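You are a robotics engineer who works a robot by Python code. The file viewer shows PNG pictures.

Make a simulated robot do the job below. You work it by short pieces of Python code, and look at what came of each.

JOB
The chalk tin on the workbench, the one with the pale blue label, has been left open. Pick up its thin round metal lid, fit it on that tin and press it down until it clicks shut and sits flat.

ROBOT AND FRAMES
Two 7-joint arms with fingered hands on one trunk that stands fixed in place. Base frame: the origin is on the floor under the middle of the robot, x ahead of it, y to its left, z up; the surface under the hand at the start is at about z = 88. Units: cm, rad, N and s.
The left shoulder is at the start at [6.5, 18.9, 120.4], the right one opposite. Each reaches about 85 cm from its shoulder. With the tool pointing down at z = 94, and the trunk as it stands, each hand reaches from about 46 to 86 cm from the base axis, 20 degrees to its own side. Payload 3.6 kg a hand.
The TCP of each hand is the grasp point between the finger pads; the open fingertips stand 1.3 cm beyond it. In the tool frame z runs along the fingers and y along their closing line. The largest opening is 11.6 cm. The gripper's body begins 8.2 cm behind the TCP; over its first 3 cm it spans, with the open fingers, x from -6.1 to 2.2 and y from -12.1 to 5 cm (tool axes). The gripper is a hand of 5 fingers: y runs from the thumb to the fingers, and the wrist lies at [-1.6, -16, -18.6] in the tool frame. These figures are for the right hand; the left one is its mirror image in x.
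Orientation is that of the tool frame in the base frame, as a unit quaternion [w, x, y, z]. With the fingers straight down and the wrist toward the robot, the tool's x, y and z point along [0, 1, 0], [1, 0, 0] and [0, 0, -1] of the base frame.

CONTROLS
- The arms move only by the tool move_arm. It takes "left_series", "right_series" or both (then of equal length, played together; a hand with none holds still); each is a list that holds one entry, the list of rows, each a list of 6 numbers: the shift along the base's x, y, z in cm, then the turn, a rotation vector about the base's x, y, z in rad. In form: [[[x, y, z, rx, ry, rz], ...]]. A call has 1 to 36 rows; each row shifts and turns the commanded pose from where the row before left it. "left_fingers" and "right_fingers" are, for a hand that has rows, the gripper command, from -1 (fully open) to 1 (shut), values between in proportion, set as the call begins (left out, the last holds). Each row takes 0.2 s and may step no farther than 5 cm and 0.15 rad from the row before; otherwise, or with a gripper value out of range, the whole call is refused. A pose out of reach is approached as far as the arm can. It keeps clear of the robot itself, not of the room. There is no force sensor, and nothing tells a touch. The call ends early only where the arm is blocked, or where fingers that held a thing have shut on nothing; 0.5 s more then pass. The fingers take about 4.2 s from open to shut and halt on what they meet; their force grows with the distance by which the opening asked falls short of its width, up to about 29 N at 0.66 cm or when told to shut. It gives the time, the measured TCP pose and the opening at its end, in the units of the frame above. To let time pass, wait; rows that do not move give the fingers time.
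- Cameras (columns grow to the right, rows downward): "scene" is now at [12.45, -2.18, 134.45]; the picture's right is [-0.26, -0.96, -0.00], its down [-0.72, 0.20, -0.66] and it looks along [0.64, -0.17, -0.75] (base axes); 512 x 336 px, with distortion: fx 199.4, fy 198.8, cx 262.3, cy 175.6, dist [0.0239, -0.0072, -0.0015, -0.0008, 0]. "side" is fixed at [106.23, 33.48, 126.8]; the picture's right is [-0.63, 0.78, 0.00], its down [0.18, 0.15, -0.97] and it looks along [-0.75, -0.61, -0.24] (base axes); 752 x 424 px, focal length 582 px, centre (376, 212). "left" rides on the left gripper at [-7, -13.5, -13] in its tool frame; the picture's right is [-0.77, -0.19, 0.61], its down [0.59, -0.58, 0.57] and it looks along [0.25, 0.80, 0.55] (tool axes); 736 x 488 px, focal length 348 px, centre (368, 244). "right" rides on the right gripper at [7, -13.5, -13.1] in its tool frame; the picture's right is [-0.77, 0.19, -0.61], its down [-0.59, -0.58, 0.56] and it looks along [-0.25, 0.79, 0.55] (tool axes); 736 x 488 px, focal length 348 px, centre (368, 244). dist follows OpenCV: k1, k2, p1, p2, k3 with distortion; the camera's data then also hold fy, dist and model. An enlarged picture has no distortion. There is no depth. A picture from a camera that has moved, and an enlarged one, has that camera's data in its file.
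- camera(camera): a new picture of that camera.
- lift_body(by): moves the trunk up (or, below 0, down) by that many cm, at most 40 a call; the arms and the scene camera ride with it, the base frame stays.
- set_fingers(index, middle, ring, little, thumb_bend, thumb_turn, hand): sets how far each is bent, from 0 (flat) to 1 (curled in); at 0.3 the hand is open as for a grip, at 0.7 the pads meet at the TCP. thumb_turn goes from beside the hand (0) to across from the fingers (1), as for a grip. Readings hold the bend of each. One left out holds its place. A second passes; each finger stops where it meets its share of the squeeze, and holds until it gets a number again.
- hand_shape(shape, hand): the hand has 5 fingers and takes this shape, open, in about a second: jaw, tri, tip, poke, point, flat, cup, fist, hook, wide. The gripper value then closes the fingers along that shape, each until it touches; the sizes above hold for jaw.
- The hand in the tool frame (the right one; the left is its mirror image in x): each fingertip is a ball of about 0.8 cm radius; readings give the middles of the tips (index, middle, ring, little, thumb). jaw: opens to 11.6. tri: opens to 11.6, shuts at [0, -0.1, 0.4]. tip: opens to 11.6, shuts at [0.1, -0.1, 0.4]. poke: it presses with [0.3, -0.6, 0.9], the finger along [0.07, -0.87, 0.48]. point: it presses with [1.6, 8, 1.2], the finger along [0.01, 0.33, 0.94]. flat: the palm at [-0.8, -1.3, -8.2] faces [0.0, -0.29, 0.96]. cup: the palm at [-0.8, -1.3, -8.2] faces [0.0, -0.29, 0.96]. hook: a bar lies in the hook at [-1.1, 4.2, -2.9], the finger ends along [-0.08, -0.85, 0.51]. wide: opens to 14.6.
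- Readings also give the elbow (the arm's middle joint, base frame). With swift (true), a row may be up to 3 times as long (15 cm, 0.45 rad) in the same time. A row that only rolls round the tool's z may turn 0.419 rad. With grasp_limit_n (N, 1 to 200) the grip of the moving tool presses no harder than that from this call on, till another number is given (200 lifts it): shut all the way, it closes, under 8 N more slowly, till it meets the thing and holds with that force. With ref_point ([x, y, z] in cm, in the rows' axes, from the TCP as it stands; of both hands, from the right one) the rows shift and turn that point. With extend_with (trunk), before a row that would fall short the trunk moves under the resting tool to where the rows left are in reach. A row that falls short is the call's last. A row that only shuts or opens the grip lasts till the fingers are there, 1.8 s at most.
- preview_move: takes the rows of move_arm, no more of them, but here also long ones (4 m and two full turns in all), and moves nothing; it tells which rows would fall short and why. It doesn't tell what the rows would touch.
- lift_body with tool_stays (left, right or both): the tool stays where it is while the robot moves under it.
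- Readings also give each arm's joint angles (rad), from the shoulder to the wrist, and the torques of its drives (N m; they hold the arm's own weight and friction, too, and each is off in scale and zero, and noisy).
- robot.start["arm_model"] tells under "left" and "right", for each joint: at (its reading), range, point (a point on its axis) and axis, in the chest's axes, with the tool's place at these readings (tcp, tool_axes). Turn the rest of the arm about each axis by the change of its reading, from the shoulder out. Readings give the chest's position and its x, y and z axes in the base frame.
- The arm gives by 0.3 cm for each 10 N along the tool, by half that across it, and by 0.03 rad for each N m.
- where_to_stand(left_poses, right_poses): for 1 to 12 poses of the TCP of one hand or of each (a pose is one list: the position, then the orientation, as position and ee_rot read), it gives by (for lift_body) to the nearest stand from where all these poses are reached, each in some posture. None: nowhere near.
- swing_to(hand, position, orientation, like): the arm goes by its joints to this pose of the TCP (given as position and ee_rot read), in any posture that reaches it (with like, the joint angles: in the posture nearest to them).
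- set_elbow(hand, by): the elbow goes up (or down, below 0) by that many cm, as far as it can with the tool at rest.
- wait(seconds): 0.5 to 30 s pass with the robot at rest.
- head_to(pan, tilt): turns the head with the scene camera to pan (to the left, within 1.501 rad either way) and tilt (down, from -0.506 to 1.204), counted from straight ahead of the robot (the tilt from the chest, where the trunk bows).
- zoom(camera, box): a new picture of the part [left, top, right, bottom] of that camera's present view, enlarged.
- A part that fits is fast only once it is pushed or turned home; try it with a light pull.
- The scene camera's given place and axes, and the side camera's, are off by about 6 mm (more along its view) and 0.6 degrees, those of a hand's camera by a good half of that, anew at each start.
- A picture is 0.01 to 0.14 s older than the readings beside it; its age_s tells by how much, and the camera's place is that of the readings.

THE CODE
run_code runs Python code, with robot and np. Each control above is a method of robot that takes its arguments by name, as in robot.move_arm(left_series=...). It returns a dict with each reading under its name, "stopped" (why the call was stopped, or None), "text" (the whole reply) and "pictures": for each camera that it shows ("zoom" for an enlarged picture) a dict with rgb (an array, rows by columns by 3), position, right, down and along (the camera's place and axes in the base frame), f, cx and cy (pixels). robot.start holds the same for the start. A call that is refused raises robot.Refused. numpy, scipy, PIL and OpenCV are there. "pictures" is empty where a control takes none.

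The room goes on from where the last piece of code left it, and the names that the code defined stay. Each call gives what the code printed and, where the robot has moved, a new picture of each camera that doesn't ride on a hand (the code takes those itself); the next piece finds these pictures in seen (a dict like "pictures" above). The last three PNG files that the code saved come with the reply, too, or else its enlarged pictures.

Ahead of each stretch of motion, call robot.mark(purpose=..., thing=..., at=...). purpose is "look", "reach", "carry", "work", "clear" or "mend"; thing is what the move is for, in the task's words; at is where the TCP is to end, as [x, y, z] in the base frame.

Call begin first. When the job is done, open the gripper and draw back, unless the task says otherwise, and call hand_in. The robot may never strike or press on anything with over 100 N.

Request:
begin()

```text
The code runs in /workdir/runs/start0.
time_s: 0.0
left_position: [58.11, 14.32, 116.23]
left_ee_rot: [-0.001, 0.707, 0.708, 0.0]
left_gripper_width: 11.59
left_shape: jaw
left_bend: [0.3, 0.3, 0.3, 0.3, 0.3, 0.98]
left_fingertips: [[-0.94, 6.57, 0.48], [0.97, 6.6, 0.46], [2.76, 6.58, -0.08], [4.39, 6.55, -2.01], [0.01, -6.69, 0.38]]
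left_joint angles: [1.134, 0.609, -0.162, 1.951, 0.567, -2.007, 0.623]
left_joint torques: [16.7, 6.43, 4.79, 2.37, -0.77, 1.27, 0.19]
left_elbow: [34.17, 30.76, 111.18]
right_position: [50.62, -31.86, 115.12]
right_ee_rot: [0.0, 0.707, 0.708, 0.0]
right_gripper_width: 11.6
right_shape: jaw
right_bend: [0.3, 0.3, 0.3, 0.3, 0.3, 0.98]
right_fingertips: [[0.96, 6.56, 0.52], [-1.02, 6.68, 0.48], [-2.76, 6.6, 0.0], [-4.37, 6.64, -2.03], [0.0, -6.63, 0.43]]
right_joint angles: [0.606, 1.4, 0.101, 2.093, 1.218, -1.497, 0.651]
right_joint torques: [8.57, 14.1, 7.28, -0.17, -0.61, 0.79, 0.07]
right_elbow: [15.86, -48.95, 117.95]
trunk travel left (down, up): [-38.9, 37.3]
chest position: [2.67, -0.04, 119.62]
chest axes: [[0.9962, 0.0004, -0.0867], [-0.0004, 1.0, 0.0002], [0.0867, -0.0001, 0.9962]]
head pan, tilt: [-0.267, 0.85]
at 0 s; pictures: scene, side
```

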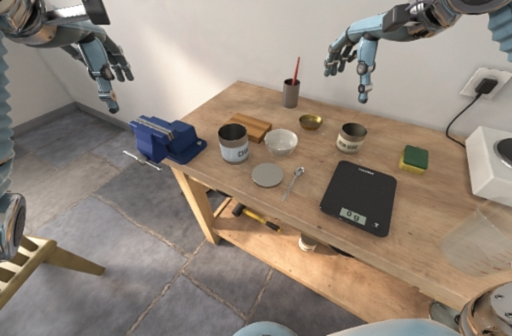

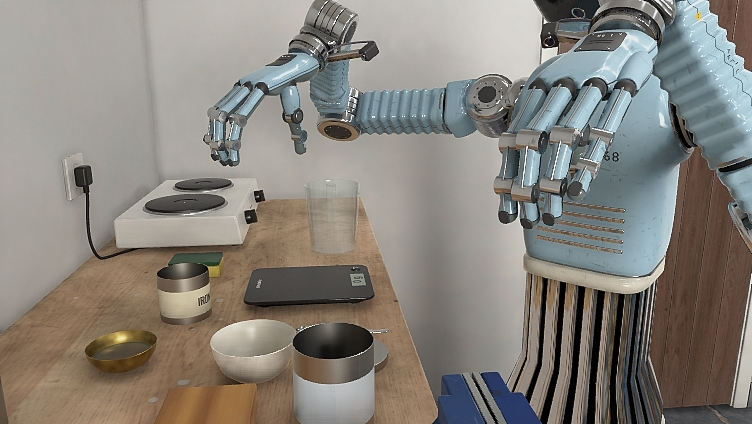

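```python
from PIL import Image
import json
print(robot.start.keys())
for k,v in robot.start['pictures'].items():
    print(k,{a:b for a,b in v.items() if a!='rgb'})
print(robot.start['arm_model'])
z1=robot.zoom(camera='scene',box=[205,110,315,200])
z2=robot.zoom(camera='side',box=[270,300,420,424])
z3=robot.zoom(camera='scene',box=[240,155,296,197])
for z in (z1,z2,z3):
    print(z['text']); print({a:b for a,b in z['pictures']['zoom'].items() if a!='rgb'}, z['pictures']['zoom']['rgb'].shape)
```

```text
dict_keys(['stopped', 'text', 'time_s', 'left_position', 'left_ee_rot', 'left_gripper_width', 'left_shape', 'left_bend', 'left_fingertips', 'left_joint angles', 'left_joint torques', 'left_elbow', 'right_position', 'right_ee_rot', 'right_gripper_width', 'right_shape', 'right_bend', 'right_fingertips', 'right_joint angles', 'right_joint torques', 'right_elbow', 'trunk travel left (down, up)', 'chest position', 'chest axes', 'head pan, tilt', 'pictures', 'arm_model'])
scene {'position': array([ 12.45,  -2.18, 134.45]), 'right': array([-2.634e-01, -9.647e-01, -1.000e-04]), 'down': array([-0.7246,  0.1979, -0.6601]), 'along': array([ 0.6368, -0.1738, -0.7511]), 'f': 199.4, 'cx': 262.3, 'cy': 175.6, 'fy': 198.8, 'dist': array([ 0.0239, -0.0072, -0.0015, -0.0008,  0.    ]), 'model': 'radial', 'age_s': 0.035}
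right {'position': array([ 37.23, -24.88, 128.25]), 'right': array([ 0.1875, -0.7685,  0.6117]), 'down': array([-0.5772, -0.5901, -0.5645]), 'along': array([ 0.7948, -0.2473, -0.5542]), 'f': 348.2, 'cx': 368.0, 'cy': 244.0, 'age_s': 0.048}
left {'position': array([ 44.59,   7.32, 129.35]), 'right': array([-0.1862, -0.7691, -0.6114]), 'down': array([-0.5784,  0.5888, -0.5646]), 'along': array([ 0.7942,  0.2485, -0.5545]), 'f': 348.2, 'cx': 368.0, 'cy': 244.0, 'age_s': 0.032}
side {'position': array([106.23,  33.48, 126.8 ]), 'right': array([-0.6306,  0.7761,  0.    ]), 'down': array([ 0.1841,  0.1496, -0.9714]), 'along': array([-0.7539, -0.6126, -0.2373]), 'f': 582.5, 'cx': 376.0, 'cy': 212.0, 'age_s': 0.029}
{'left': {'at': [1.13499, 0.60912, -0.16214, 1.9518, 0.56723, -2.00748, 0.62273], 'range': [[-1.15192, 2.96706], [-0.40143, 2.56563], [-2.56563, 2.56563], [0.03491, 2.51327], [-2.86234, 2.86234], [-2.00713, 2.00713], [-3.00197, 3.00197]], 'point': [[1.96, 12.48, 0.01], [3.78, 18.94, 1.12], [11.87, 22.77, -1.64], [32.07, 30.53, -5.75], [35.89, 26.33, 2.07], [37.98, 15.99, 18.57], [42.37, 15.99, 15.25]], 'axis': [[0.0001, -0.9554, -0.2954], [0.4218, -0.2678, 0.8662], [-0.8637, -0.4094, 0.2941], [0.2042, -0.8175, -0.5385], [-0.1066, 0.5282, -0.8424], [-0.3507, -0.8127, -0.4653], [-0.798, -0.0006, 0.6026]], 'slides': [False, False, False, False, False, False, False], 'tcp': [55.54, 14.38, 1.38], 'tool_axes': [[-0.0009, 1.0, -0.0002], [0.9963, 0.0009, 0.0861], [0.0861, -0.0001, -0.9963]]}, 'right': {'at': [0.60615, 1.40045, 0.10036, 2.09248, 1.21876, -1.49679, 0.65136], 'range': [[-1.15192, 2.96706], [-0.40143, 2.56563], [-2.56563, 2.56563], [0.03491, 2.51327], [-2.86234, 2.86234], [-2.00713, 2.00713], [-3.00197, 3.00197]], 'point': [[1.96, -12.44, 0.01], [3.1, -19.13, 0.36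], [5.52, -28.14, -0.51], [13.39, -48.71, -0.7], [20.1, -45.35, 5.4], [30.6, -33.49, 16.91], [34.99, -33.48, 13.6]], 'axis': [[-0.0001, -0.9553, 0.2957], [-0.8217, -0.1684, -0.5445], [0.2582, -0.9617, -0.0921], [-0.5879, -0.232, 0.775], [0.536, 0.6058, 0.588], [0.3661, -0.7944, 0.4847], [0.7983, 0.0004, -0.6023]], 'slides': [False, False, False, False, False, False, False], 'tcp': [48.16, -31.86, -0.26], 'tool_axes': [[-0.0011, 1.0, -0.0008], [0.9962, 0.0012, 0.0866], [0.0866, -0.0007, -0.9962]]}}
3.70 times; it has an f, cx and cy of its own
{'position': array([ 12.45,  -2.18, 134.45]), 'right': array([-2.634e-01, -9.647e-01, -1.000e-04]), 'down': array([-0.7246,  0.1979, -0.6601]), 'along': array([ 0.6368, -0.1738, -0.7511]), 'f': 737.0, 'cx': 264.2, 'cy': 242.1, 'age_s': 0.035} (333, 512, 3)
3.42 times; it has an f, cx and cy of its own
{'position': array([106.23,  33.48, 126.8 ]), 'right': array([-0.6306,  0.7761,  0.    ]), 'down': array([ 0.1841,  0.1496, -0.9714]), 'along': array([-0.7539, -0.6126, -0.2373]), 'f': 1991.7, 'cx': 482.0, 'cy': -300.9, 'age_s': 0.029} (424, 752, 3)
7.89 times; it has an f, cx and cy of its own
{'position': array([ 12.45,  -2.18, 134.45]), 'right': array([-2.634e-01, -9.647e-01, -1.000e-04]), 'down': array([-0.7246,  0.1979, -0.6601]), 'along': array([ 0.6368, -0.1738, -0.7511]), 'f': 1573.1, 'cx': 210.9, 'cy': 163.0, 'age_s': 0.035} (333, 512, 3)
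at 0 s; pictures: 002_zoom.png, 003_zoom.png, 004_zoom.png
```

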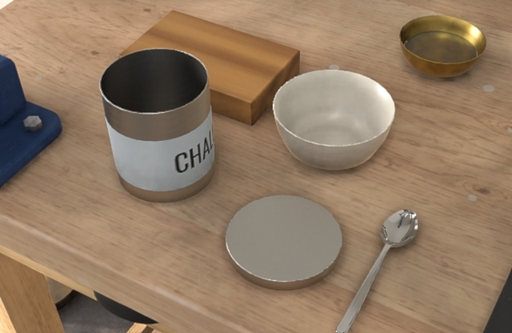

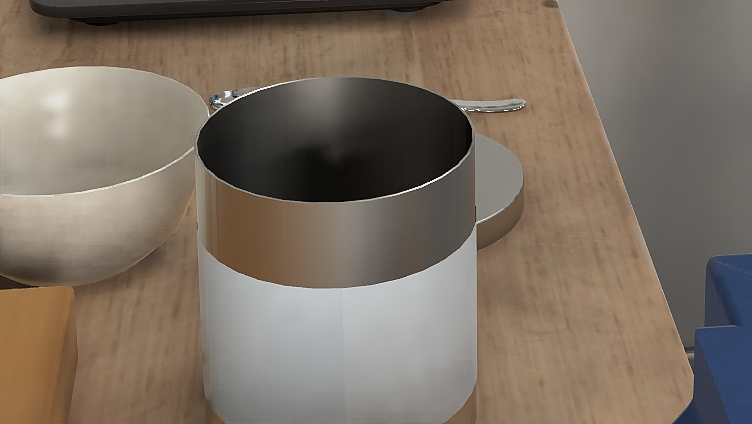

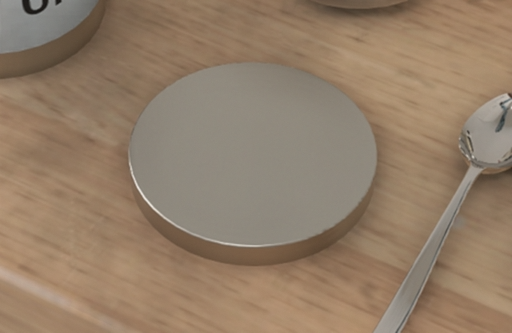

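```python
L0=robot.camera(camera='left')['pictures']['left']; R0=robot.camera(camera='right')['pictures']['right']
Image.fromarray(L0['rgb']).save('L0.png');Image.fromarray(R0['rgb']).save('R0.png')
```

```text
at 0 s; pictures: L0.png, R0.png
```

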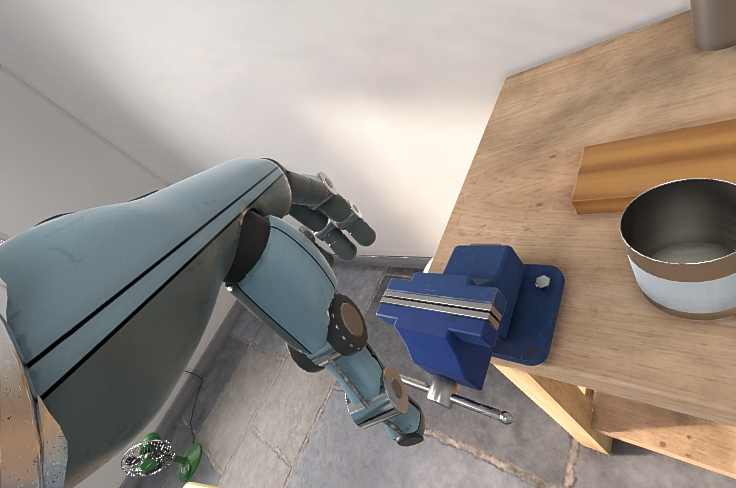

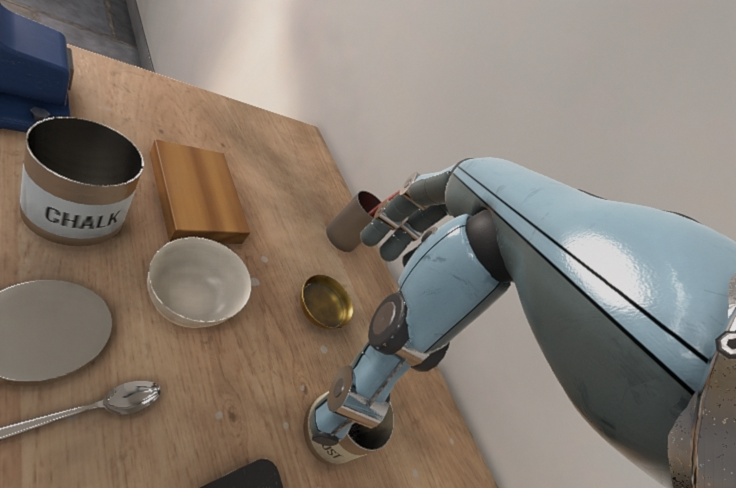

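```python
def zoom(cam,box,name=None):
    p=robot.zoom(camera=cam,box=box)['pictures']['zoom']
    if name: Image.fromarray(p['rgb']).save(name+'.png')
    return p
Ztin_sc=zoom('scene',[200,118,270,168],'a')
Ztin_r=zoom('right',[0,105,210,250],'b')
Ztin_l=zoom('left',[560,170,736,325],'c')
Zlid_sc=z3['pictures']['zoom']; Ztin_side=z2['pictures']['zoom']
```

```text
at 0 s; pictures: a.png, b.png, c.png
```

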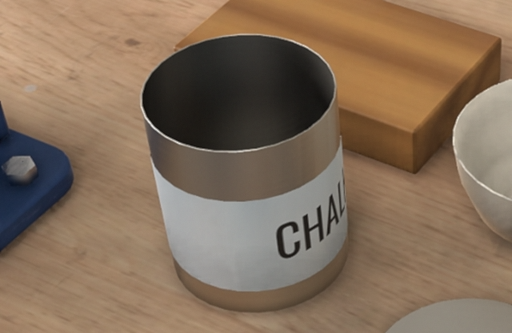

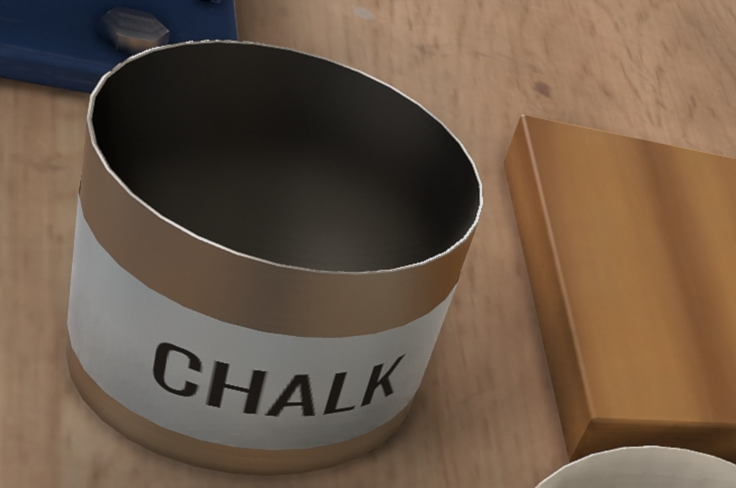

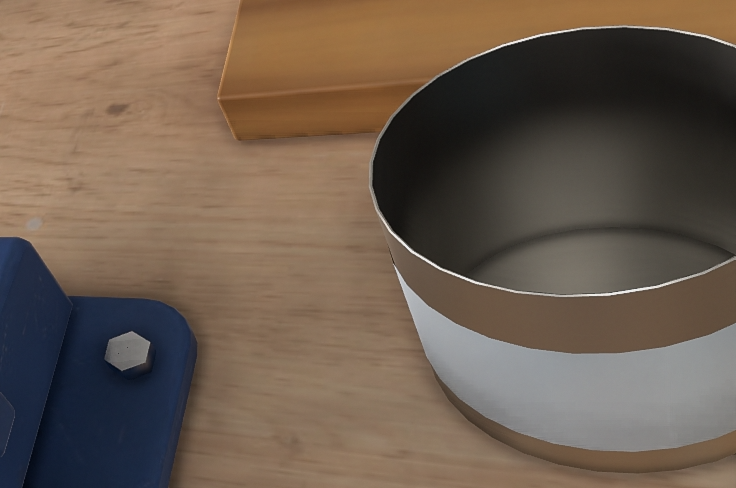

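```python
Zlid_r=zoom('right',[0,270,180,390],'a')
Zlid_side=zoom('side',[340,320,420,380],'b')
```

```text
at 0 s; pictures: a.png, b.png
```

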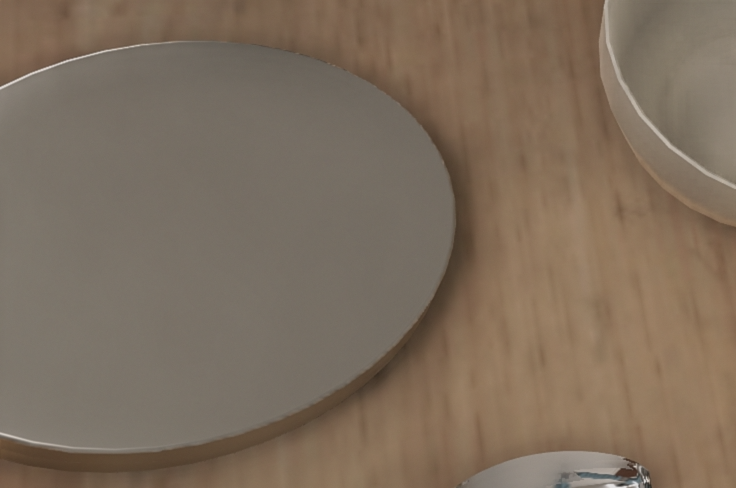

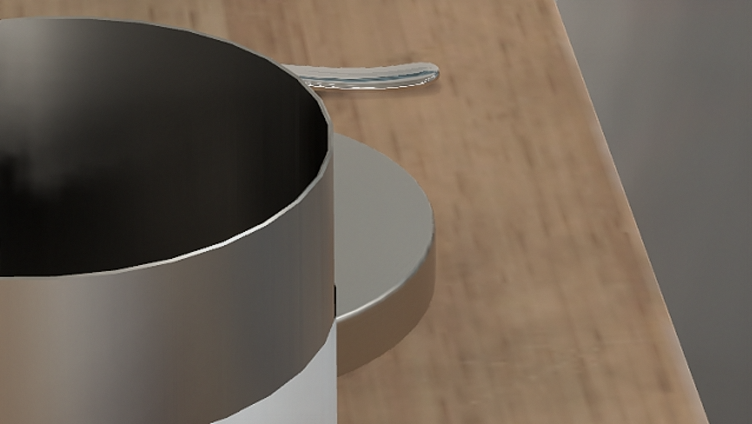

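```python
import cv2
from scipy.optimize import least_squares
from scipy.spatial.transform import Rotation as Rot
def proj(p,X):
    X=np.atleast_2d(X)-p['position']
    x=X@p['right'];y=X@p['down'];z=X@p['along']
    x=x/z;y=y/z
    if 'dist' in p and p['dist'] is not None:
        k1,k2,p1,p2,k3=p['dist'];r2=x*x+y*y;c=1+k1*r2+k2*r2*r2+k3*r2**3
        x,y=x*c+2*p1*x*y+p2*(r2+2*x*x),y*c+p1*(r2+2*y*y)+2*p2*x*y
    return np.stack([p['f']*x+p['cx'],p.get('fy',p['f'])*y+p['cy']],-1)
def ray(p,uv):
    uv=np.atleast_2d(np.array(uv,float))
    if 'dist' in p:
        K=np.array([[p['f'],0,p['cx']],[0,p['fy'],p['cy']],[0,0,1]])
        n=cv2.undistortPoints(uv.reshape(-1,1,2),K,np.array(p['dist'])).reshape(-1,2)
    else: n=(uv-[p['cx'],p['cy']])/p['f']
    d=n[:,:1]*p['right']+n[:,1:]*p['down']+p['along']
    return d/np.linalg.norm(d,axis=1,keepdims=True)
def onz(p,uv,z):
    d=ray(p,uv);t=(z-p['position'][2])/d[:,2]
    return p['position']+d*t[:,None]
def fitc(P):
    A=np.c_[2*P[:,0],2*P[:,1],np.ones(len(P))];b=(P[:,:2]**2).sum(1)
    s=np.linalg.lstsq(A,b,rcond=None)[0];r=np.sqrt(s[2]+s[0]**2+s[1]**2)
    return s[0],s[1],r,np.std(np.hypot(P[:,0]-s[0],P[:,1]-s[1]))
tinobs=[(Ztin_sc,[(141,100),(160,65),(200,42),(250,34),(300,43),(330,68),(337,88),(325,115),(290,138),(240,151),(190,148),(155,128)]),
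(Ztin_side,[(196,145),(215,113),(270,86),(336,77),(400,84),(455,106),(475,138),(455,168),(400,194),(336,203),(270,197),(215,175)]),
(Ztin_r,[(88,115),(100,80),(150,49),(215,40),(300,52),(400,92),(465,150),(483,195),(465,240),(415,266),(355,273),(270,264),(170,225),(110,170)]),
(Ztin_l,[(370,180),(385,125),(440,75),(520,40),(620,26),(700,34),(730,43),(730,260),(660,287),(570,296),(480,283),(410,250),(380,215)])]
lidobs=[(Zlid_sc,[(128,155),(145,108),(190,75),(252,62),(315,75),(360,108),(377,155),(360,197),(315,232),(252,246),(190,232),(145,198)]),
(Zlid_r,[(0,88),(90,54),(200,41),(300,54),(400,102),(445,160),(455,215),(435,290),(380,360),(300,410),(200,443),(110,451),(0,435)]),
(Zlid_side,[(340,135),(390,160),(425,195),(435,225),(420,265),(385,295),(340,318)])]
for z in (96,97,98,99):
    print(z,[np.round(fitc(onz(p,u,z)),2) for p,u in tinobs])
for z in (88,89,90):
    print(z,[np.round(fitc(onz(p,u,z)),2) for p,u in lidobs])
def joint(obs,x0):
    def res(x):
        return np.concatenate([np.hypot(*(onz(p,u,x[2])[:,:2]-x[:2]).T)-x[3] for p,u in obs])
    s=least_squares(res,x0);return s.x,np.std(s.fun)
print(joint(tinobs,[50,-5,98,4]),joint(lidobs,[50,-13,89,4]))
```

```text
96 [array([ 6.557e+01, -6.860e+00,  4.630e+00,  5.000e-02]), array([ 6.060e+01, -1.007e+01,  4.760e+00,  5.000e-02]), array([ 6.614e+01, -5.930e+00,  4.770e+00,  3.000e-02]), array([ 6.539e+01, -8.040e+00,  4.760e+00,  2.000e-02])]
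97 [array([ 6.419e+01, -6.740e+00,  4.510e+00,  5.000e-02]), array([ 6.209e+01, -8.660e+00,  4.600e+00,  4.000e-02]), array([ 6.524e+01, -6.520e+00,  4.620e+00,  3.000e-02]), array([ 6.477e+01, -7.570e+00,  4.610e+00,  2.000e-02])]
98 [array([ 6.28e+01, -6.62e+00,  4.39e+00,  5.00e-02]), array([ 6.357e+01, -7.240e+00,  4.450e+00,  4.000e-02]), array([ 6.435e+01, -7.110e+00,  4.470e+00,  3.000e-02]), array([ 6.415e+01, -7.110e+00,  4.470e+00,  2.000e-02])]
99 [array([ 6.142e+01, -6.500e+00,  4.270e+00,  5.000e-02]), array([ 6.505e+01, -5.830e+00,  4.290e+00,  4.000e-02]), array([ 6.345e+01, -7.700e+00,  4.320e+00,  3.000e-02]), array([ 6.352e+01, -6.650e+00,  4.330e+00,  2.000e-02])]
88 [array([ 5.212e+01, -1.471e+01,  4.870e+00,  5.000e-02]), array([ 5.281e+01, -1.452e+01,  4.940e+00,  2.000e-02]), array([ 4.966e+01, -1.664e+01,  4.950e+00,  1.000e-02])]
89 [array([ 5.126e+01, -1.444e+01,  4.770e+00,  4.000e-02]), array([ 5.243e+01, -1.478e+01,  4.820e+00,  2.000e-02]), array([ 5.111e+01, -1.534e+01,  4.820e+00,  1.000e-02])]
90 [array([ 5.041e+01, -1.417e+01,  4.660e+00,  4.000e-02]), array([ 5.204e+01, -1.504e+01,  4.700e+00,  2.000e-02]), array([ 5.257e+01, -1.405e+01,  4.700e+00,  1.000e-02])]
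(array([63.73769751, -7.04876131, 98.01898293,  4.47177714]), np.float64(0.44492273566859736)) (array([ 51.70493743, -14.64585485,  89.20900766,   4.83289673]), np.float64(0.4250801356611542))
at 0 s; pictures: none, as the robot has not moved
```

```python
np.set_printoptions(suppress=True,precision=3,linewidth=160)
Zb_r=zoom('right',[0,220,380,470],'a')
Zb_side=zoom('side',[70,250,400,424],'b')
Zb_sc=zoom('scene',[240,105,380,205],'c')
```

```text
at 0 s; pictures: a.png, b.png, c.png
```

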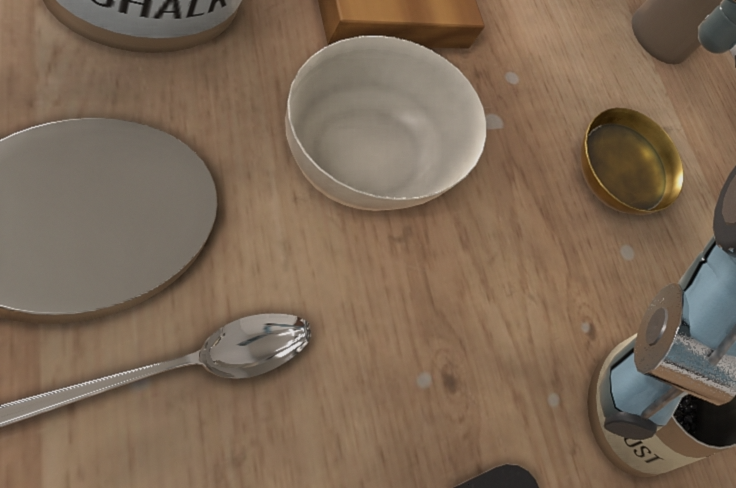

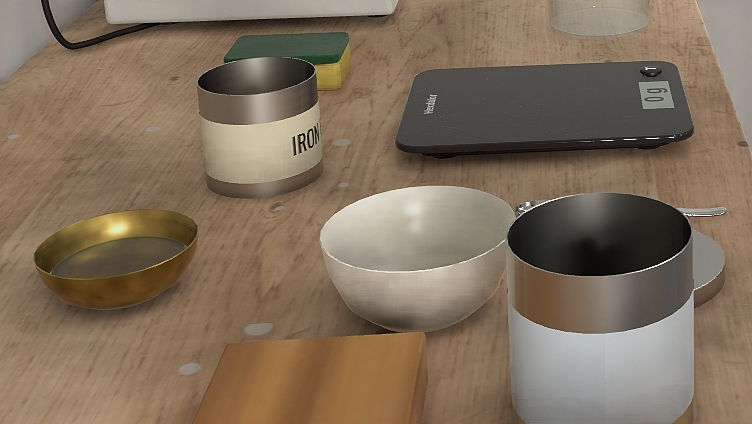

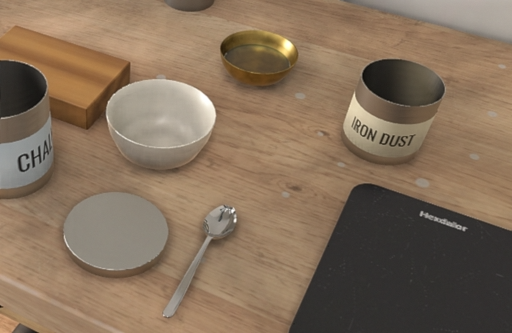

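```python
Rz=robot.start['pictures']
for p,c in [(Ztin_sc,'scene'),(Zlid_sc,'scene'),(Zb_sc,'scene'),(Ztin_side,'side'),(Zlid_side,'side'),(Zb_side,'side'),(Ztin_r,'right'),(Zlid_r,'right'),(Zb_r,'right'),(R0,'right'),(Ztin_l,'left'),(L0,'left'),(Rz['scene'],'scene'),(Rz['side'],'side')]: p['cam']=c
pts={ # name:(on table, obs)
'A':(1,[(Zb_r,(512,78)),(Zb_side,(189,369))]),
'C':(1,[(Zb_r,(627,252)),(Zb_sc,(300,96))]),
'D':(1,[(Zb_r,(423,380)),(Zb_sc,(285,194))]),
'E':(1,[(Zb_r,(553,400)),(Zb_sc,(346,162)),(Zb_side,(343,184))]),
'K':(1,[(Zb_r,(586,327)),(Zb_sc,(323,133)),(Zb_side,(277,207))]),
'F':(1,[(Zb_sc,(423,183)),(Zb_side,(341,142))]),
'G':(1,[(Ztin_l,(34,224)),(Ztin_r,(364,13)),(Ztin_sc,(30,88))]),
'K2':(1,[(Ztin_l,(117,109)),(Ztin_r,(541,88)),(Ztin_sc,(132,43))]),
'b1':(0,[(Ztin_l,(218,97)),(Ztin_r,(523,115)),(Ztin_sc,(174,47))]),
'b2':(0,[(Ztin_r,(593,419)),(Ztin_sc,(414,131)),(Zb_side,(425,332))]),
'b3':(0,[(Ztin_sc,(501,38)),(Zb_side,(226,342)),(Zb_r,(484,26))]),
'hex':(0,[(Ztin_l,(128,350)),(Ztin_r,(134,24)),(Ztin_sc,(19,166))]),
'spoonend':(0,[(Zb_sc,(166,316)),(Zlid_side,(438,72))]),
}
circs={'tin':(tinobs,[64.2,-7.1,98,4.47]),'lid':(lidobs,[52.3,-14.9,89.4,4.76]),
'bowl':([(Zb_r,[(287,108),(310,57),(375,36),(450,63),(486,125),(460,180),(400,199),(330,178)]),(Zb_side,[(320,236),(350,204),(440,185),(500,200),(470,257),(390,269),(335,256)]),(Zb_sc,[(106,110),(125,86),(160,79),(200,91),(215,115),(195,141),(160,148),(122,135)])],[65,-18,93,5.5])}
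cams=['scene','side','right','left']
def corr(p,e):
    B=np.stack([p['right'],p['down'],p['along']],1)
    B2=B@Rot.from_rotvec(e[3:]).as_matrix()
    q=dict(p);q['position']=p['position']+B@e[:3];q['right'],q['down'],q['along']=B2.T
    return q
def tri(obs):
    A=np.zeros((3,3));b=np.zeros(3)
    for p,u in obs:
        d=ray(p,u)[0];M=np.eye(3)-np.outer(d,d);A+=M;b+=M@p['position']
    return np.linalg.solve(A,b)
sig={'scene':np.r_[.4,.4,.7,[.007]*3],'side':np.r_[.4,.4,.7,[.007]*3],'right':np.r_[.22,.22,.35,[.004]*3],'left':np.r_[.22,.22,.35,[.004]*3]}
def BA():
    pn=list(pts);cn=list(circs)
    x0=np.r_[np.zeros(24),88,np.concatenate([tri(pts[n][1]) for n in pn]),np.concatenate([circs[n][1] for n in cn])]
    def un(x):
        E={c:x[6*i:6*i+6] for i,c in enumerate(cams)}
        P={n:x[25+3*i:28+3*i] for i,n in enumerate(pn)};o=25+3*len(pn)
        C={n:x[o+4*i:o+4*i+4] for i,n in enumerate(cn)}
        return E,x[24],P,C
    def res(x):
        E,zt,P,C=un(x);r=[E[c]/sig[c] for c in cams]+[[(zt-88)/.4]]
        cache={}
        def cp(p):
            if id(p) not in cache: cache[id(p)]=corr(p,E[p['cam']])
            return cache[id(p)]
        for n in pn:
            if pts[n][0]: r.append([(P[n][2]-zt)/.01])
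            for p,u in pts[n][1]: r.append((proj(cp(p),P[n])[0]-u)/1.5)
        for n in cn:
            for p,u in circs[n][0]:
                w=.04*max(1,np.sqrt(len(u)/24))
                r.append((np.hypot(*(onz(cp(p),u,C[n][2])[:,:2]-C[n][:2]).T)-C[n][3])/w)
        return np.concatenate(r)
    s=least_squares(res,x0,loss='soft_l1',f_scale=2)
    sd=np.sqrt(np.diag(np.linalg.inv(s.jac.T@s.jac)))
    return un(s.x),un(sd),s
(E,zt,P,C),(Es,zts,Ps,Cs),s=BA()
print(E,zt,zts,C,Cs,P,np.std(s.fun),sep='\n')
cz=lambda p:corr(p,E[p['cam']])
print('spoon',onz(cz(Zb_r),[(0,412),(100,385),(200,358),(250,315),(310,330)],zt+.5))
print('lid bottom', [fitc(onz(cz(Zlid_sc),[(133,190),(160,232),(205,257),(252,266),(305,256),(350,226),(372,190)],z)) for z in (zt,)])
print('edge',onz(cz(Rz['scene']),[(176,165),(300,228),(440,299)],zt))
print('scale',onz(cz(Zb_sc),[(358,186),(292,328)],zt+2))
```

```text
{'scene': array([ 0.167, -0.625,  0.242,  0.001, -0.001,  0.006]), 'side': array([-0.188,  0.118, -0.066,  0.   ,  0.002, -0.002]), 'right': array([-0.112, -0.009, -0.275, -0.002, -0.003, -0.003]), 'left': array([ 0.053,  0.076, -0.025, -0.004,  0.001,  0.001])}
88.08759224344641
0.2585589712790096
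{'tin': array([63.856, -6.992, 98.047,  4.437]), 'lid': array([ 51.842, -14.7  ,  89.354,   4.779]), 'bowl': array([ 62.366, -22.428,  93.165,   5.404])}
{'tin': array([0.231, 0.165, 0.207, 0.025]), 'lid': array([0.213, 0.171, 0.243, 0.028]), 'bowl': array([0.238, 0.189, 0.229, 0.033])}
{'A': array([ 74.463, -26.951,  88.087]), 'C': array([ 66.711, -41.092,  88.088]), 'D': array([ 52.66 , -32.348,  88.088]), 'E': array([ 55.049, -39.933,  88.089]), 'K': array([ 60.085, -40.261,  88.088]), 'F': array([ 50.433, -46.391,  88.088]), 'G': array([81.216,  3.444, 88.087]), 'K2': array([84.166, -2.806, 88.088]), 'b1': array([78.735, -5.048, 90.944]), 'b2': array([ 67.454, -16.094,  91.045]), 'b3': array([ 74.403, -23.063,  91.007]), 'hex': array([71.302,  4.223, 90.308]), 'spoonend': array([ 41.99 , -16.162,  88.484])}
0.8494318166526192
spoon [[ 44.343 -18.242  88.588]
 [ 46.412 -20.285  88.588]
 [ 48.847 -22.69   88.588]
 [ 51.343 -23.187  88.588]
 [ 52.008 -25.929  88.588]]
lid bottom [(np.float64(51.89641414937852), np.float64(-14.697069984221017), np.float64(4.752419226443755), np.float64(0.03176933124829639))]
edge [[ 64.713  12.602  88.088]
 [ 33.023 -17.67   88.088]
 [ 11.415 -38.439  88.088]]
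scale [[ 50.143 -38.29   90.088]
 [ 37.204 -24.967  90.088]]
at 0 s; pictures: none, as the robot has not moved
```

```python
def smooth(t): t=np.clip(t,0,1); return t*t*(3-2*t)
def bez(Pc,t):
    Pc=[np.array(p,float) for p in Pc]
    while len(Pc)>1: Pc=[(1-t)*a+t*b for a,b in zip(Pc[:-1],Pc[1:])]
    return Pc[0]
def rows_path(Pc,n,rv=(0,0,0),rot_end=1.0):
    ts=np.arange(n+1)/n
    X=np.array([bez(Pc,smooth(t)) for t in ts]);A=np.array([smooth(t/rot_end)*np.array(rv,float) for t in ts])
    return np.c_[np.diff(X,axis=0),np.diff(A,axis=0)]
def Rq(q): return Rot.from_quat([q[1],q[2],q[3],q[0]])
p0=np.array(robot.start['right_position'])
hov=np.array([51.85,-14.7,93.0])
rows1=rows_path([p0,[51.5,-18,113],[51.85,-14.7,108],[51.85,-14.7,103],hov],22,(0,0,np.radians(92)),0.76)
print(np.c_[p0+np.cumsum(rows1[:,:3],0),np.degrees(np.cumsum(rows1[:,5])),rows1[:,5]])
print(robot.preview_move(right_series=[rows1.tolist()+[[0,0,-3.6,0,0,0],[0,0,12,0,0,0],[12,7.7,0,0,0,0],[0,0,-5,0,0,0]]])['text'])
print(onz(cz(Zb_r),[(200,358),(220,328),(250,315),(280,314),(305,320)],zt+.7))
```

```text
[[ 50.641 -31.529 115.068   0.948   0.017]
 [ 50.7   -30.603 114.913   3.634   0.047]
 [ 50.79  -29.208 114.647   7.823   0.073]
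 [ 50.903 -27.491 114.257  13.277   0.095]
 [ 51.03  -25.601 113.73   19.761   0.113]
 [ 51.161 -23.678 113.057  27.039   0.127]
 [ 51.291 -21.837 112.233  34.874   0.137]
 [ 51.412 -20.165 111.259  43.031   0.142]
 [ 51.519 -18.721 110.14   51.272   0.144]
 [ 51.611 -17.531 108.886  59.362   0.141]
 [ 51.686 -16.598 107.507  67.065   0.134]
 [ 51.743 -15.902 106.019  74.145   0.124]
 [ 51.785 -15.413 104.439  80.364   0.109]
 [ 51.813 -15.091 102.79   85.488   0.089]
 [ 51.831 -14.894 101.102  89.28    0.066]
 [ 51.842 -14.785  99.416  91.503   0.039]
 [ 51.847 -14.731  97.784  92.      0.009]
 [ 51.849 -14.709  96.271  92.      0.   ]
 [ 51.85  -14.702  94.954  92.      0.   ]
 [ 51.85  -14.7    93.916  92.      0.   ]
 [ 51.85  -14.7    93.239  92.      0.   ]
 [ 51.85  -14.7    93.     92.      0.   ]]
every row is in reach
right fingertips at the last pose, as now bent (base frame): [[62.7, -0.5, 96.0], [64.6, -0.4, 96.0], [66.4, -0.3, 96.5], [68.0, -0.3, 98.5], [64.1, -13.7, 96.1]]
[[ 48.787 -22.7    88.788]
 [ 50.203 -22.515  88.788]
 [ 51.271 -23.195  88.788]
 [ 51.93  -24.281  88.788]
 [ 52.226 -25.431  88.788]]
at 0 s; pictures: scene, side
```

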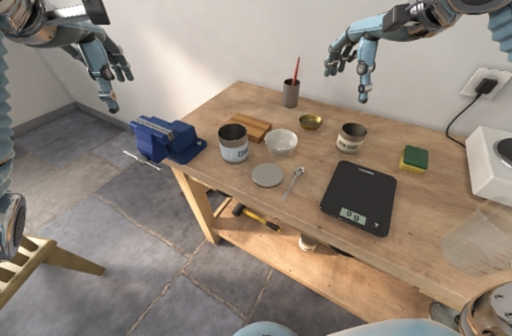

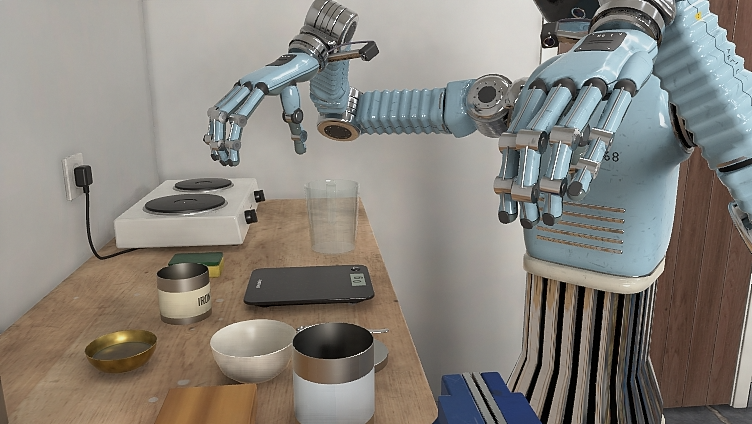

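```python
def Z(cam,box):
    p=robot.zoom(camera=cam,box=[float(b) for b in box])['pictures']['zoom'];p['cam']=cam;return p
def tips(r,h='right'): return np.array(r[h+'_position'])+Rq(r[h+'_ee_rot']).apply(np.array(r[h+'_fingertips']))
def circ(c,r,n=120,R=None):
    a=np.linspace(0,2*np.pi,n,endpoint=False);X=np.c_[r*np.cos(a),r*np.sin(a),0*a]
    if R is not None: X=R.apply(X)
    return X+np.array(c)
def draw(p,name,balls=(),curves=(),raw=False):
    q=p if raw else cz(p);im=np.ascontiguousarray(p['rgb']).copy()
    for b in balls:
        u=proj(q,b)[0];rr=q['f']*.8/((b-q['position'])@q['along'])
        cv2.circle(im,tuple(int(v) for v in np.round(u)),int(round(rr)),(255,0,0),1,cv2.LINE_AA)
    for c in curves:
        for u in proj(q,c):
            if abs(u).max()<5000: cv2.circle(im,tuple(int(v) for v in np.round(u)),1,(0,255,0),-1)
    Image.fromarray(im).save(name+'.png')
st=robot.start
f1=Z('side',[190,100,320,175]);draw(f1,'a',tips(st))
f2=Z('side',[480,160,620,240]);draw(f2,'b',tips(st,'left'))
f3=Z('right',[200,170,560,460]);draw(f3,'c',tips(st))
```

```text
at 0 s; pictures: a.png, b.png, c.png
```

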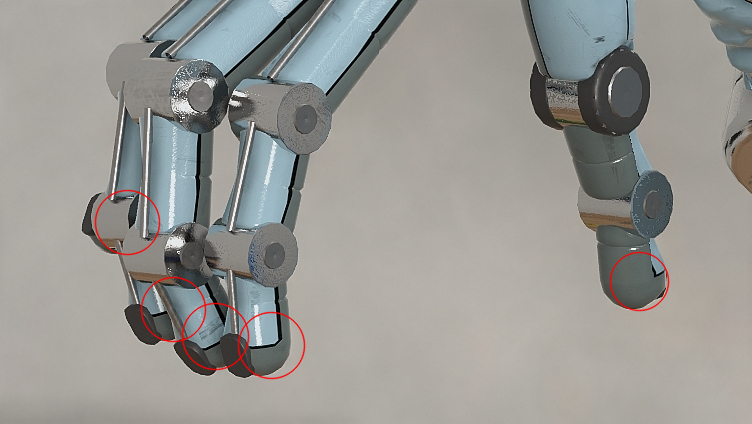

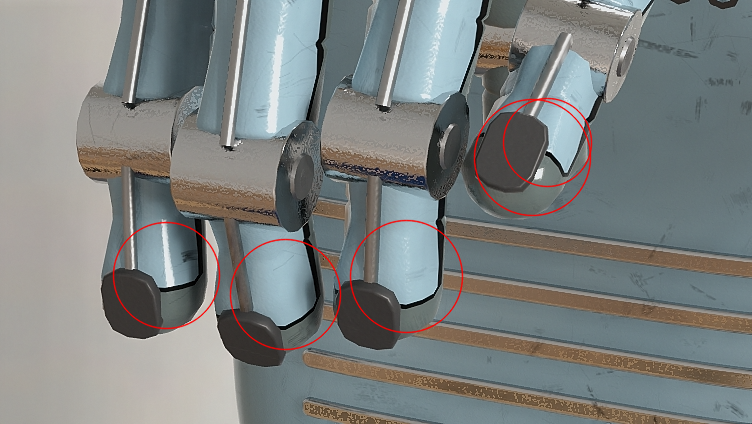

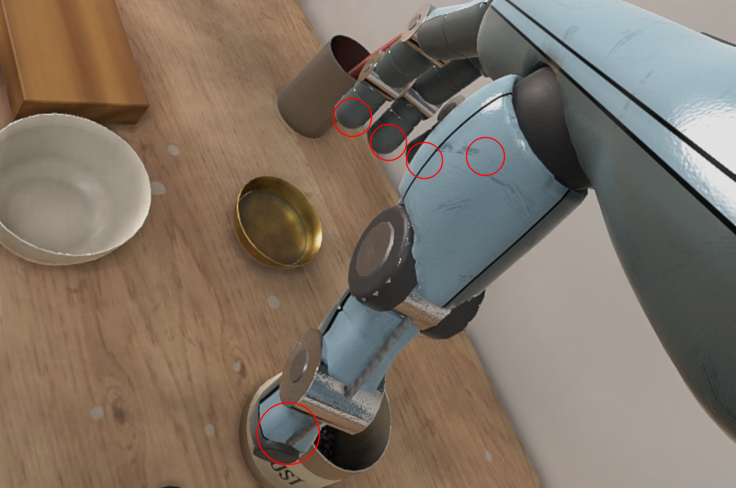

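```python
def show(r):
    q=Rq(r['right_ee_rot']);M=q.as_matrix()
    print('stop',r['stopped'],'t',r['time_s'],'pos',r['right_position'],'cmd',cmd,'yaw',round(np.degrees(np.arctan2(M[1,1],M[0,1])),2),'toolz',M[:,2],'w',r['right_gripper_width'])
    print(' tips',r['right_fingertips'],'bend',r['right_bend']);print(' q',r['right_joint angles'],'tau',r['right_joint torques'],'elbow',r['right_elbow'],'chest',r['chest position'])
cmd=p0.copy()
def mv(rows,**k):
    global cmd
    rows=np.array(rows,float)
    r=robot.move_arm(right_series=[rows.tolist()],**k);cmd=cmd+rows[:,:3].sum(0);show(r);return r
robot.mark(purpose='reach',thing='the thin round metal lid',at=[51.85,-14.7,89.5])
r=robot.hand_shape(shape='tri',hand='right');show(r)
r=mv(rows1);r_hov=r
R1=robot.camera(camera='right')['pictures']['right'];R1['cam']='right'
draw(R1,'a',tips(r),[circ(C['lid'][:3],C['lid'][3]),circ(C['tin'][:3],C['tin'][3])])
```

```text
stop None t 0.9 pos [50.59, -31.88, 115.12] cmd [ 50.62 -31.86 115.12] yaw 0.0 toolz [ 0.  0. -1.] w 10.68
 tips [[0.99, 6.6, 0.45], [-1.02, 6.68, 0.48], [-2.6, -2.56, -4.83], [-3.66, -2.77, -5.22], [0.0, -6.63, 0.43]] bend [0.3, 0.3, 0.93, 0.92, 0.36, 0.98]
 q [0.606, 1.4, 0.099, 2.093, 1.218, -1.497, 0.653] tau [8.79, 14.65, 7.26, -0.15, -0.62, 0.79, 0.01] elbow [15.86, -48.95, 117.95] chest [2.67, -0.04, 119.62]
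stop None t 5.8 pos [51.81, -14.78, 93.1] cmd [ 51.85 -14.7   93.  ] yaw 91.95 toolz [-0.002  0.002 -1.   ] w 11.58
 tips [[0.99, 6.6, 0.45], [-1.02, 6.68, 0.48], [-2.5, -2.68, -5.08], [-3.64, -2.89, -6.01], [0.0, -6.63, 0.43]] bend [0.3, 0.3, 0.95, 0.96, 0.3, 0.98]
 q [0.784, 0.787, -0.321, 1.382, 1.719, -1.557, -1.162] tau [13.35, 9.57, 5.78, 3.19, 0.84, 0.36, 0.01] elbow [26.53, -37.45, 105.18] chest [2.67, -0.03, 119.62]
at 6 s; pictures: scene, side, a.png
```

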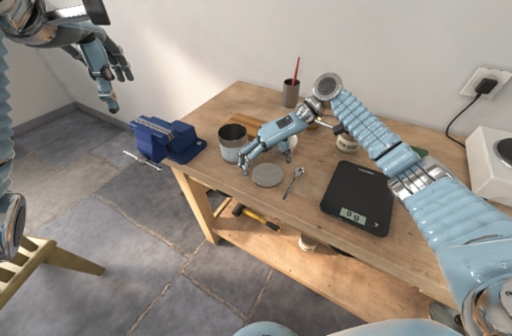

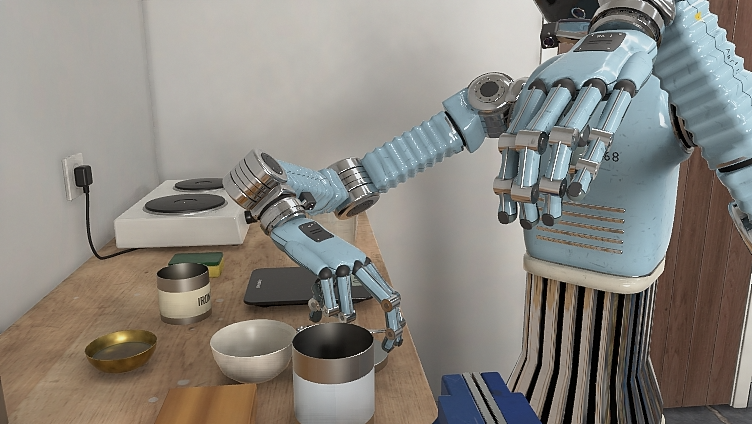

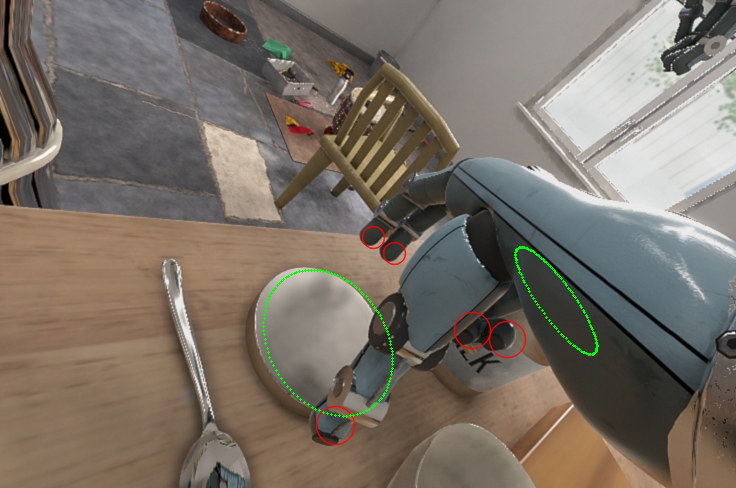

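```python
Zl1=Z('right',[150,245,430,430]);draw(Zl1,'a')
Zs1=Z('scene',[225,130,315,190]);draw(Zs1,'b',tips(r))
Zd1=Z('side',[330,300,440,375]);draw(Zd1,'c',tips(r))
```

```text
at 6 s; pictures: a.png, b.png, c.png
```

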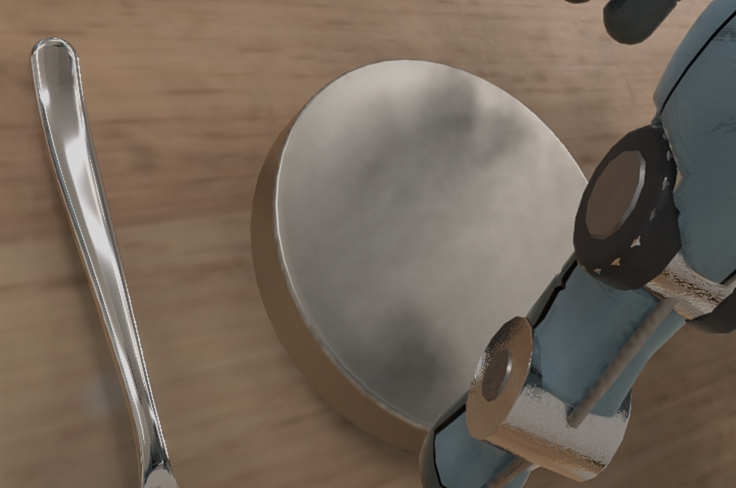

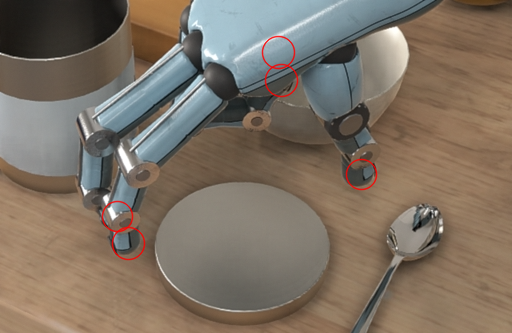

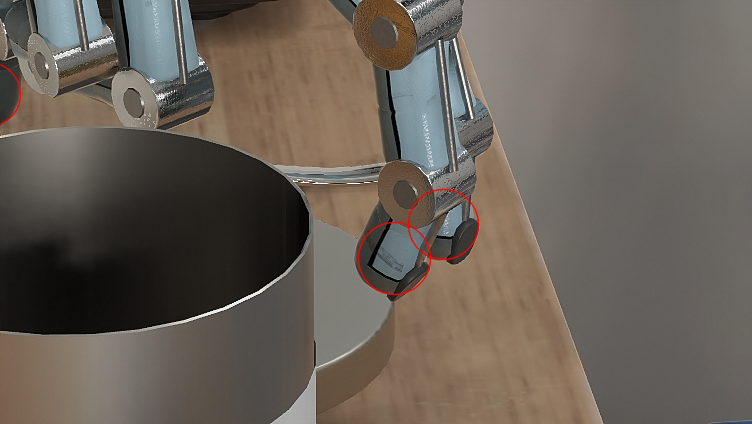

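```python
for p in (Ztin_r,Zlid_r,Zb_r,R0): p['view']='r0'
for p in (Zl1,R1): p['view']='r1'
lidobs.append((Zl1,[(274,210),(280,160),(297,115),(335,79),(370,64),(410,60),(460,69),(510,95),(555,134),(583,177),(281,265),(305,325),(345,377),(390,411),(425,429)]))
bots={'lid':[(Zl1,[(251,235),(257,180),(275,142),(258,290),(283,350),(320,398),(370,436),(415,455)]),(Zlid_sc,[(133,190),(160,232),(205,257),(252,266),(305,256),(350,226),(372,190)]),(Zlid_side,[(340,376),(385,353),(420,322),(435,290)]),(Zlid_r,[(0,458),(60,470),(120,471),(200,461),(300,425),(380,372)])],
'tin':[(Ztin_l,[(445,392),(490,435),(560,464),(635,473),(700,467)]),(Ztin_r,[(68,365),(90,405),(160,450),(260,474),(340,465),(395,435)]),(Ztin_sc,[(178,275),(205,301),(255,313),(305,301),(340,270)])]}
pts['spoonend'][1].append((Zl1,(53,38)))
known=[(f1,tips(st)[4],(632,277)),(f1,tips(st)[0],(259,345)),(f2,tips(st,'left')[0],(156,277)),(f2,tips(st,'left')[2],(395,283)),(Zd1,tips(r_hov)[1],(389,261)),(Zd1,tips(r_hov)[0],(441,225)),
(Zs1,tips(r_hov)[0],(125,242)),(Zs1,tips(r_hov)[4],(360,172)),(f3,tips(st)[0],(351,114)),(f3,tips(st)[1],(387,138))]
def BA():
    pn=list(pts);cn=list(circs)
    vn=sorted({p['view'] for n in cn for p,u in circs[n][0] if 'view' in p})
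    x0=np.r_[np.zeros(24),88,np.concatenate([tri(pts[n][1]) for n in pn]),np.concatenate([circs[n][1] for n in cn]),np.zeros(6*len(vn))]
    def un(x):
        E={c:x[6*i:6*i+6] for i,c in enumerate(cams)}
        P={n:x[25+3*i:28+3*i] for i,n in enumerate(pn)};o=25+3*len(pn)
        C={n:x[o+4*i:o+4*i+4] for i,n in enumerate(cn)};o+=4*len(cn)
        E.update({n:x[o+6*i:o+6*i+6] for i,n in enumerate(vn)})
        return E,x[24],P,C
    def res(x):
        E,zt,P,C=un(x);r=[E[c]/sig[c] for c in cams]+[[(zt-88)/.4]]+[E[v]/np.r_[[.04]*3,[.0015]*3] for v in vn]
        cache={}
        def cp(p):
            if id(p) not in cache: cache[id(p)]=corr(p,E[p['cam']]+E.get(p.get('view'),0))
            return cache[id(p)]
        for n in pn:
            if pts[n][0]: r.append([(P[n][2]-zt)/.01])
            for p,u in pts[n][1]: r.append((proj(cp(p),P[n])[0]-u)/(4 if n=='spoonend' else 1.5))
        for n in cn:
            for p,u in circs[n][0]:
                r.append((np.hypot(*(onz(cp(p),u,C[n][2])[:,:2]-C[n][:2]).T)-C[n][3])/.05)
            for p,u in bots.get(n,[]):
                r.append((np.hypot(*(onz(cp(p),u,zt)[:,:2]-C[n][:2]).T)-C[n][3])/.06)
        for p,X,u in known:
            q=cp(p);r.append((proj(q,X)[0]-u)/q['f']*((X-q['position'])@q['along'])/.12)
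        return np.concatenate(r)
    s=least_squares(res,x0,loss='soft_l1',f_scale=2)
    sd=np.sqrt(np.diag(np.linalg.inv(s.jac.T@s.jac)))
    return un(s.x),un(sd),s
(E,zt,P,C),(Es,zts,Ps,Cs),s=BA()
cz=lambda p:corr(p,E[p['cam']]+E.get(p.get('view'),0))
print(E,zt,zts,C,Cs,np.std(s.fun),s.fun[-20:],sep='\n')
draw(Zl1,'a',(),[circ(C['lid'][:3],C['lid'][3]),circ([*C['lid'][:2],zt],C['lid'][3])])
```

```text
{'scene': array([ 0.334, -0.424,  0.003,  0.001, -0.001,  0.006]), 'side': array([-0.009, -0.016,  0.094, -0.002,  0.002,  0.001]), 'right': array([ 0.096,  0.162, -0.384, -0.002, -0.005, -0.004]), 'left': array([ 0.141,  0.163, -0.197, -0.005,  0.002,  0.   ]), 'r0': array([-0.016,  0.013, -0.018, -0.001, -0.001, -0.   ]), 'r1': array([ 0.046, -0.009,  0.013,  0.   ,  0.001, -0.   ])}
88.05497680300977
0.06415673569930207
{'tin': array([63.628, -7.076, 98.005,  4.445]), 'lid': array([ 51.621, -14.822,  89.252,   4.793]), 'bowl': array([ 62.147, -22.554,  93.122,   5.41 ])}
{'tin': array([0.072, 0.053, 0.05 , 0.013]), 'lid': array([0.051, 0.047, 0.06 , 0.014]), 'bowl': array([0.061, 0.056, 0.06 , 0.018])}
0.7065870512988456
[ 0.399  0.894  0.914  0.175  0.337 -0.042  0.569 -0.688  0.385 -0.316 -0.254 -0.068  0.154 -1.421 -1.171 -0.531 -0.75  -0.088 -0.951  0.18 ]
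at 6 s; pictures: a.png
```

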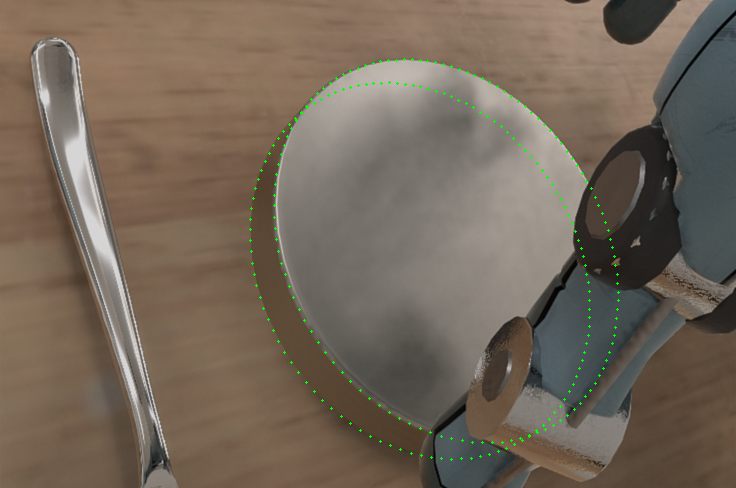

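```python
tgt=np.array([51.64,-14.78,89.55])
robot.mark(purpose='reach',thing='the thin round metal lid',at=tgt.tolist())
r=mv(rows_path([cmd,[tgt[0],tgt[1],92],tgt],7),right_fingers=-0.85);r_pre=r
print(tips(r))
Zl2=Z('right',[220,170,520,470]);draw(Zl2,'a',tips(r),[circ(C['lid'][:3],C['lid'][3])])
Zs2=Z('scene',[235,145,305,195]);draw(Zs2,'b',tips(r))
Zd2=Z('side',[350,330,430,390]);draw(Zd2,'c',tips(r))
```

```text
stop None t 7.5 pos [51.64, -14.73, 89.62] cmd [ 51.64 -14.78  89.55] yaw 91.95 toolz [-0.002 -0.    -1.   ] w 10.64
 tips [[0.99, 6.06, 0.37], [-0.98, 6.13, 0.34], [-2.5, -2.68, -5.08], [-3.64, -2.89, -6.01], [0.02, -6.27, 0.43]] bend [0.33, 0.33, 0.95, 0.96, 0.34, 0.98]
 q [0.744, 0.757, -0.337, 1.347, 1.689, -1.524, -1.229] tau [12.37, 9.55, 6.1, 3.52, 0.91, 0.31, 0.08] elbow [25.83, -37.1, 103.7] chest [2.68, -0.03, 119.62]
[[ 50.444  -8.707  89.252]
 [ 52.41   -8.57   89.278]
 [ 54.24  -17.323  94.695]
 [ 55.388 -17.494  95.623]
 [ 51.832 -20.997  89.19 ]]
at 8 s; pictures: scene, side, a.png, b.png, c.png
```

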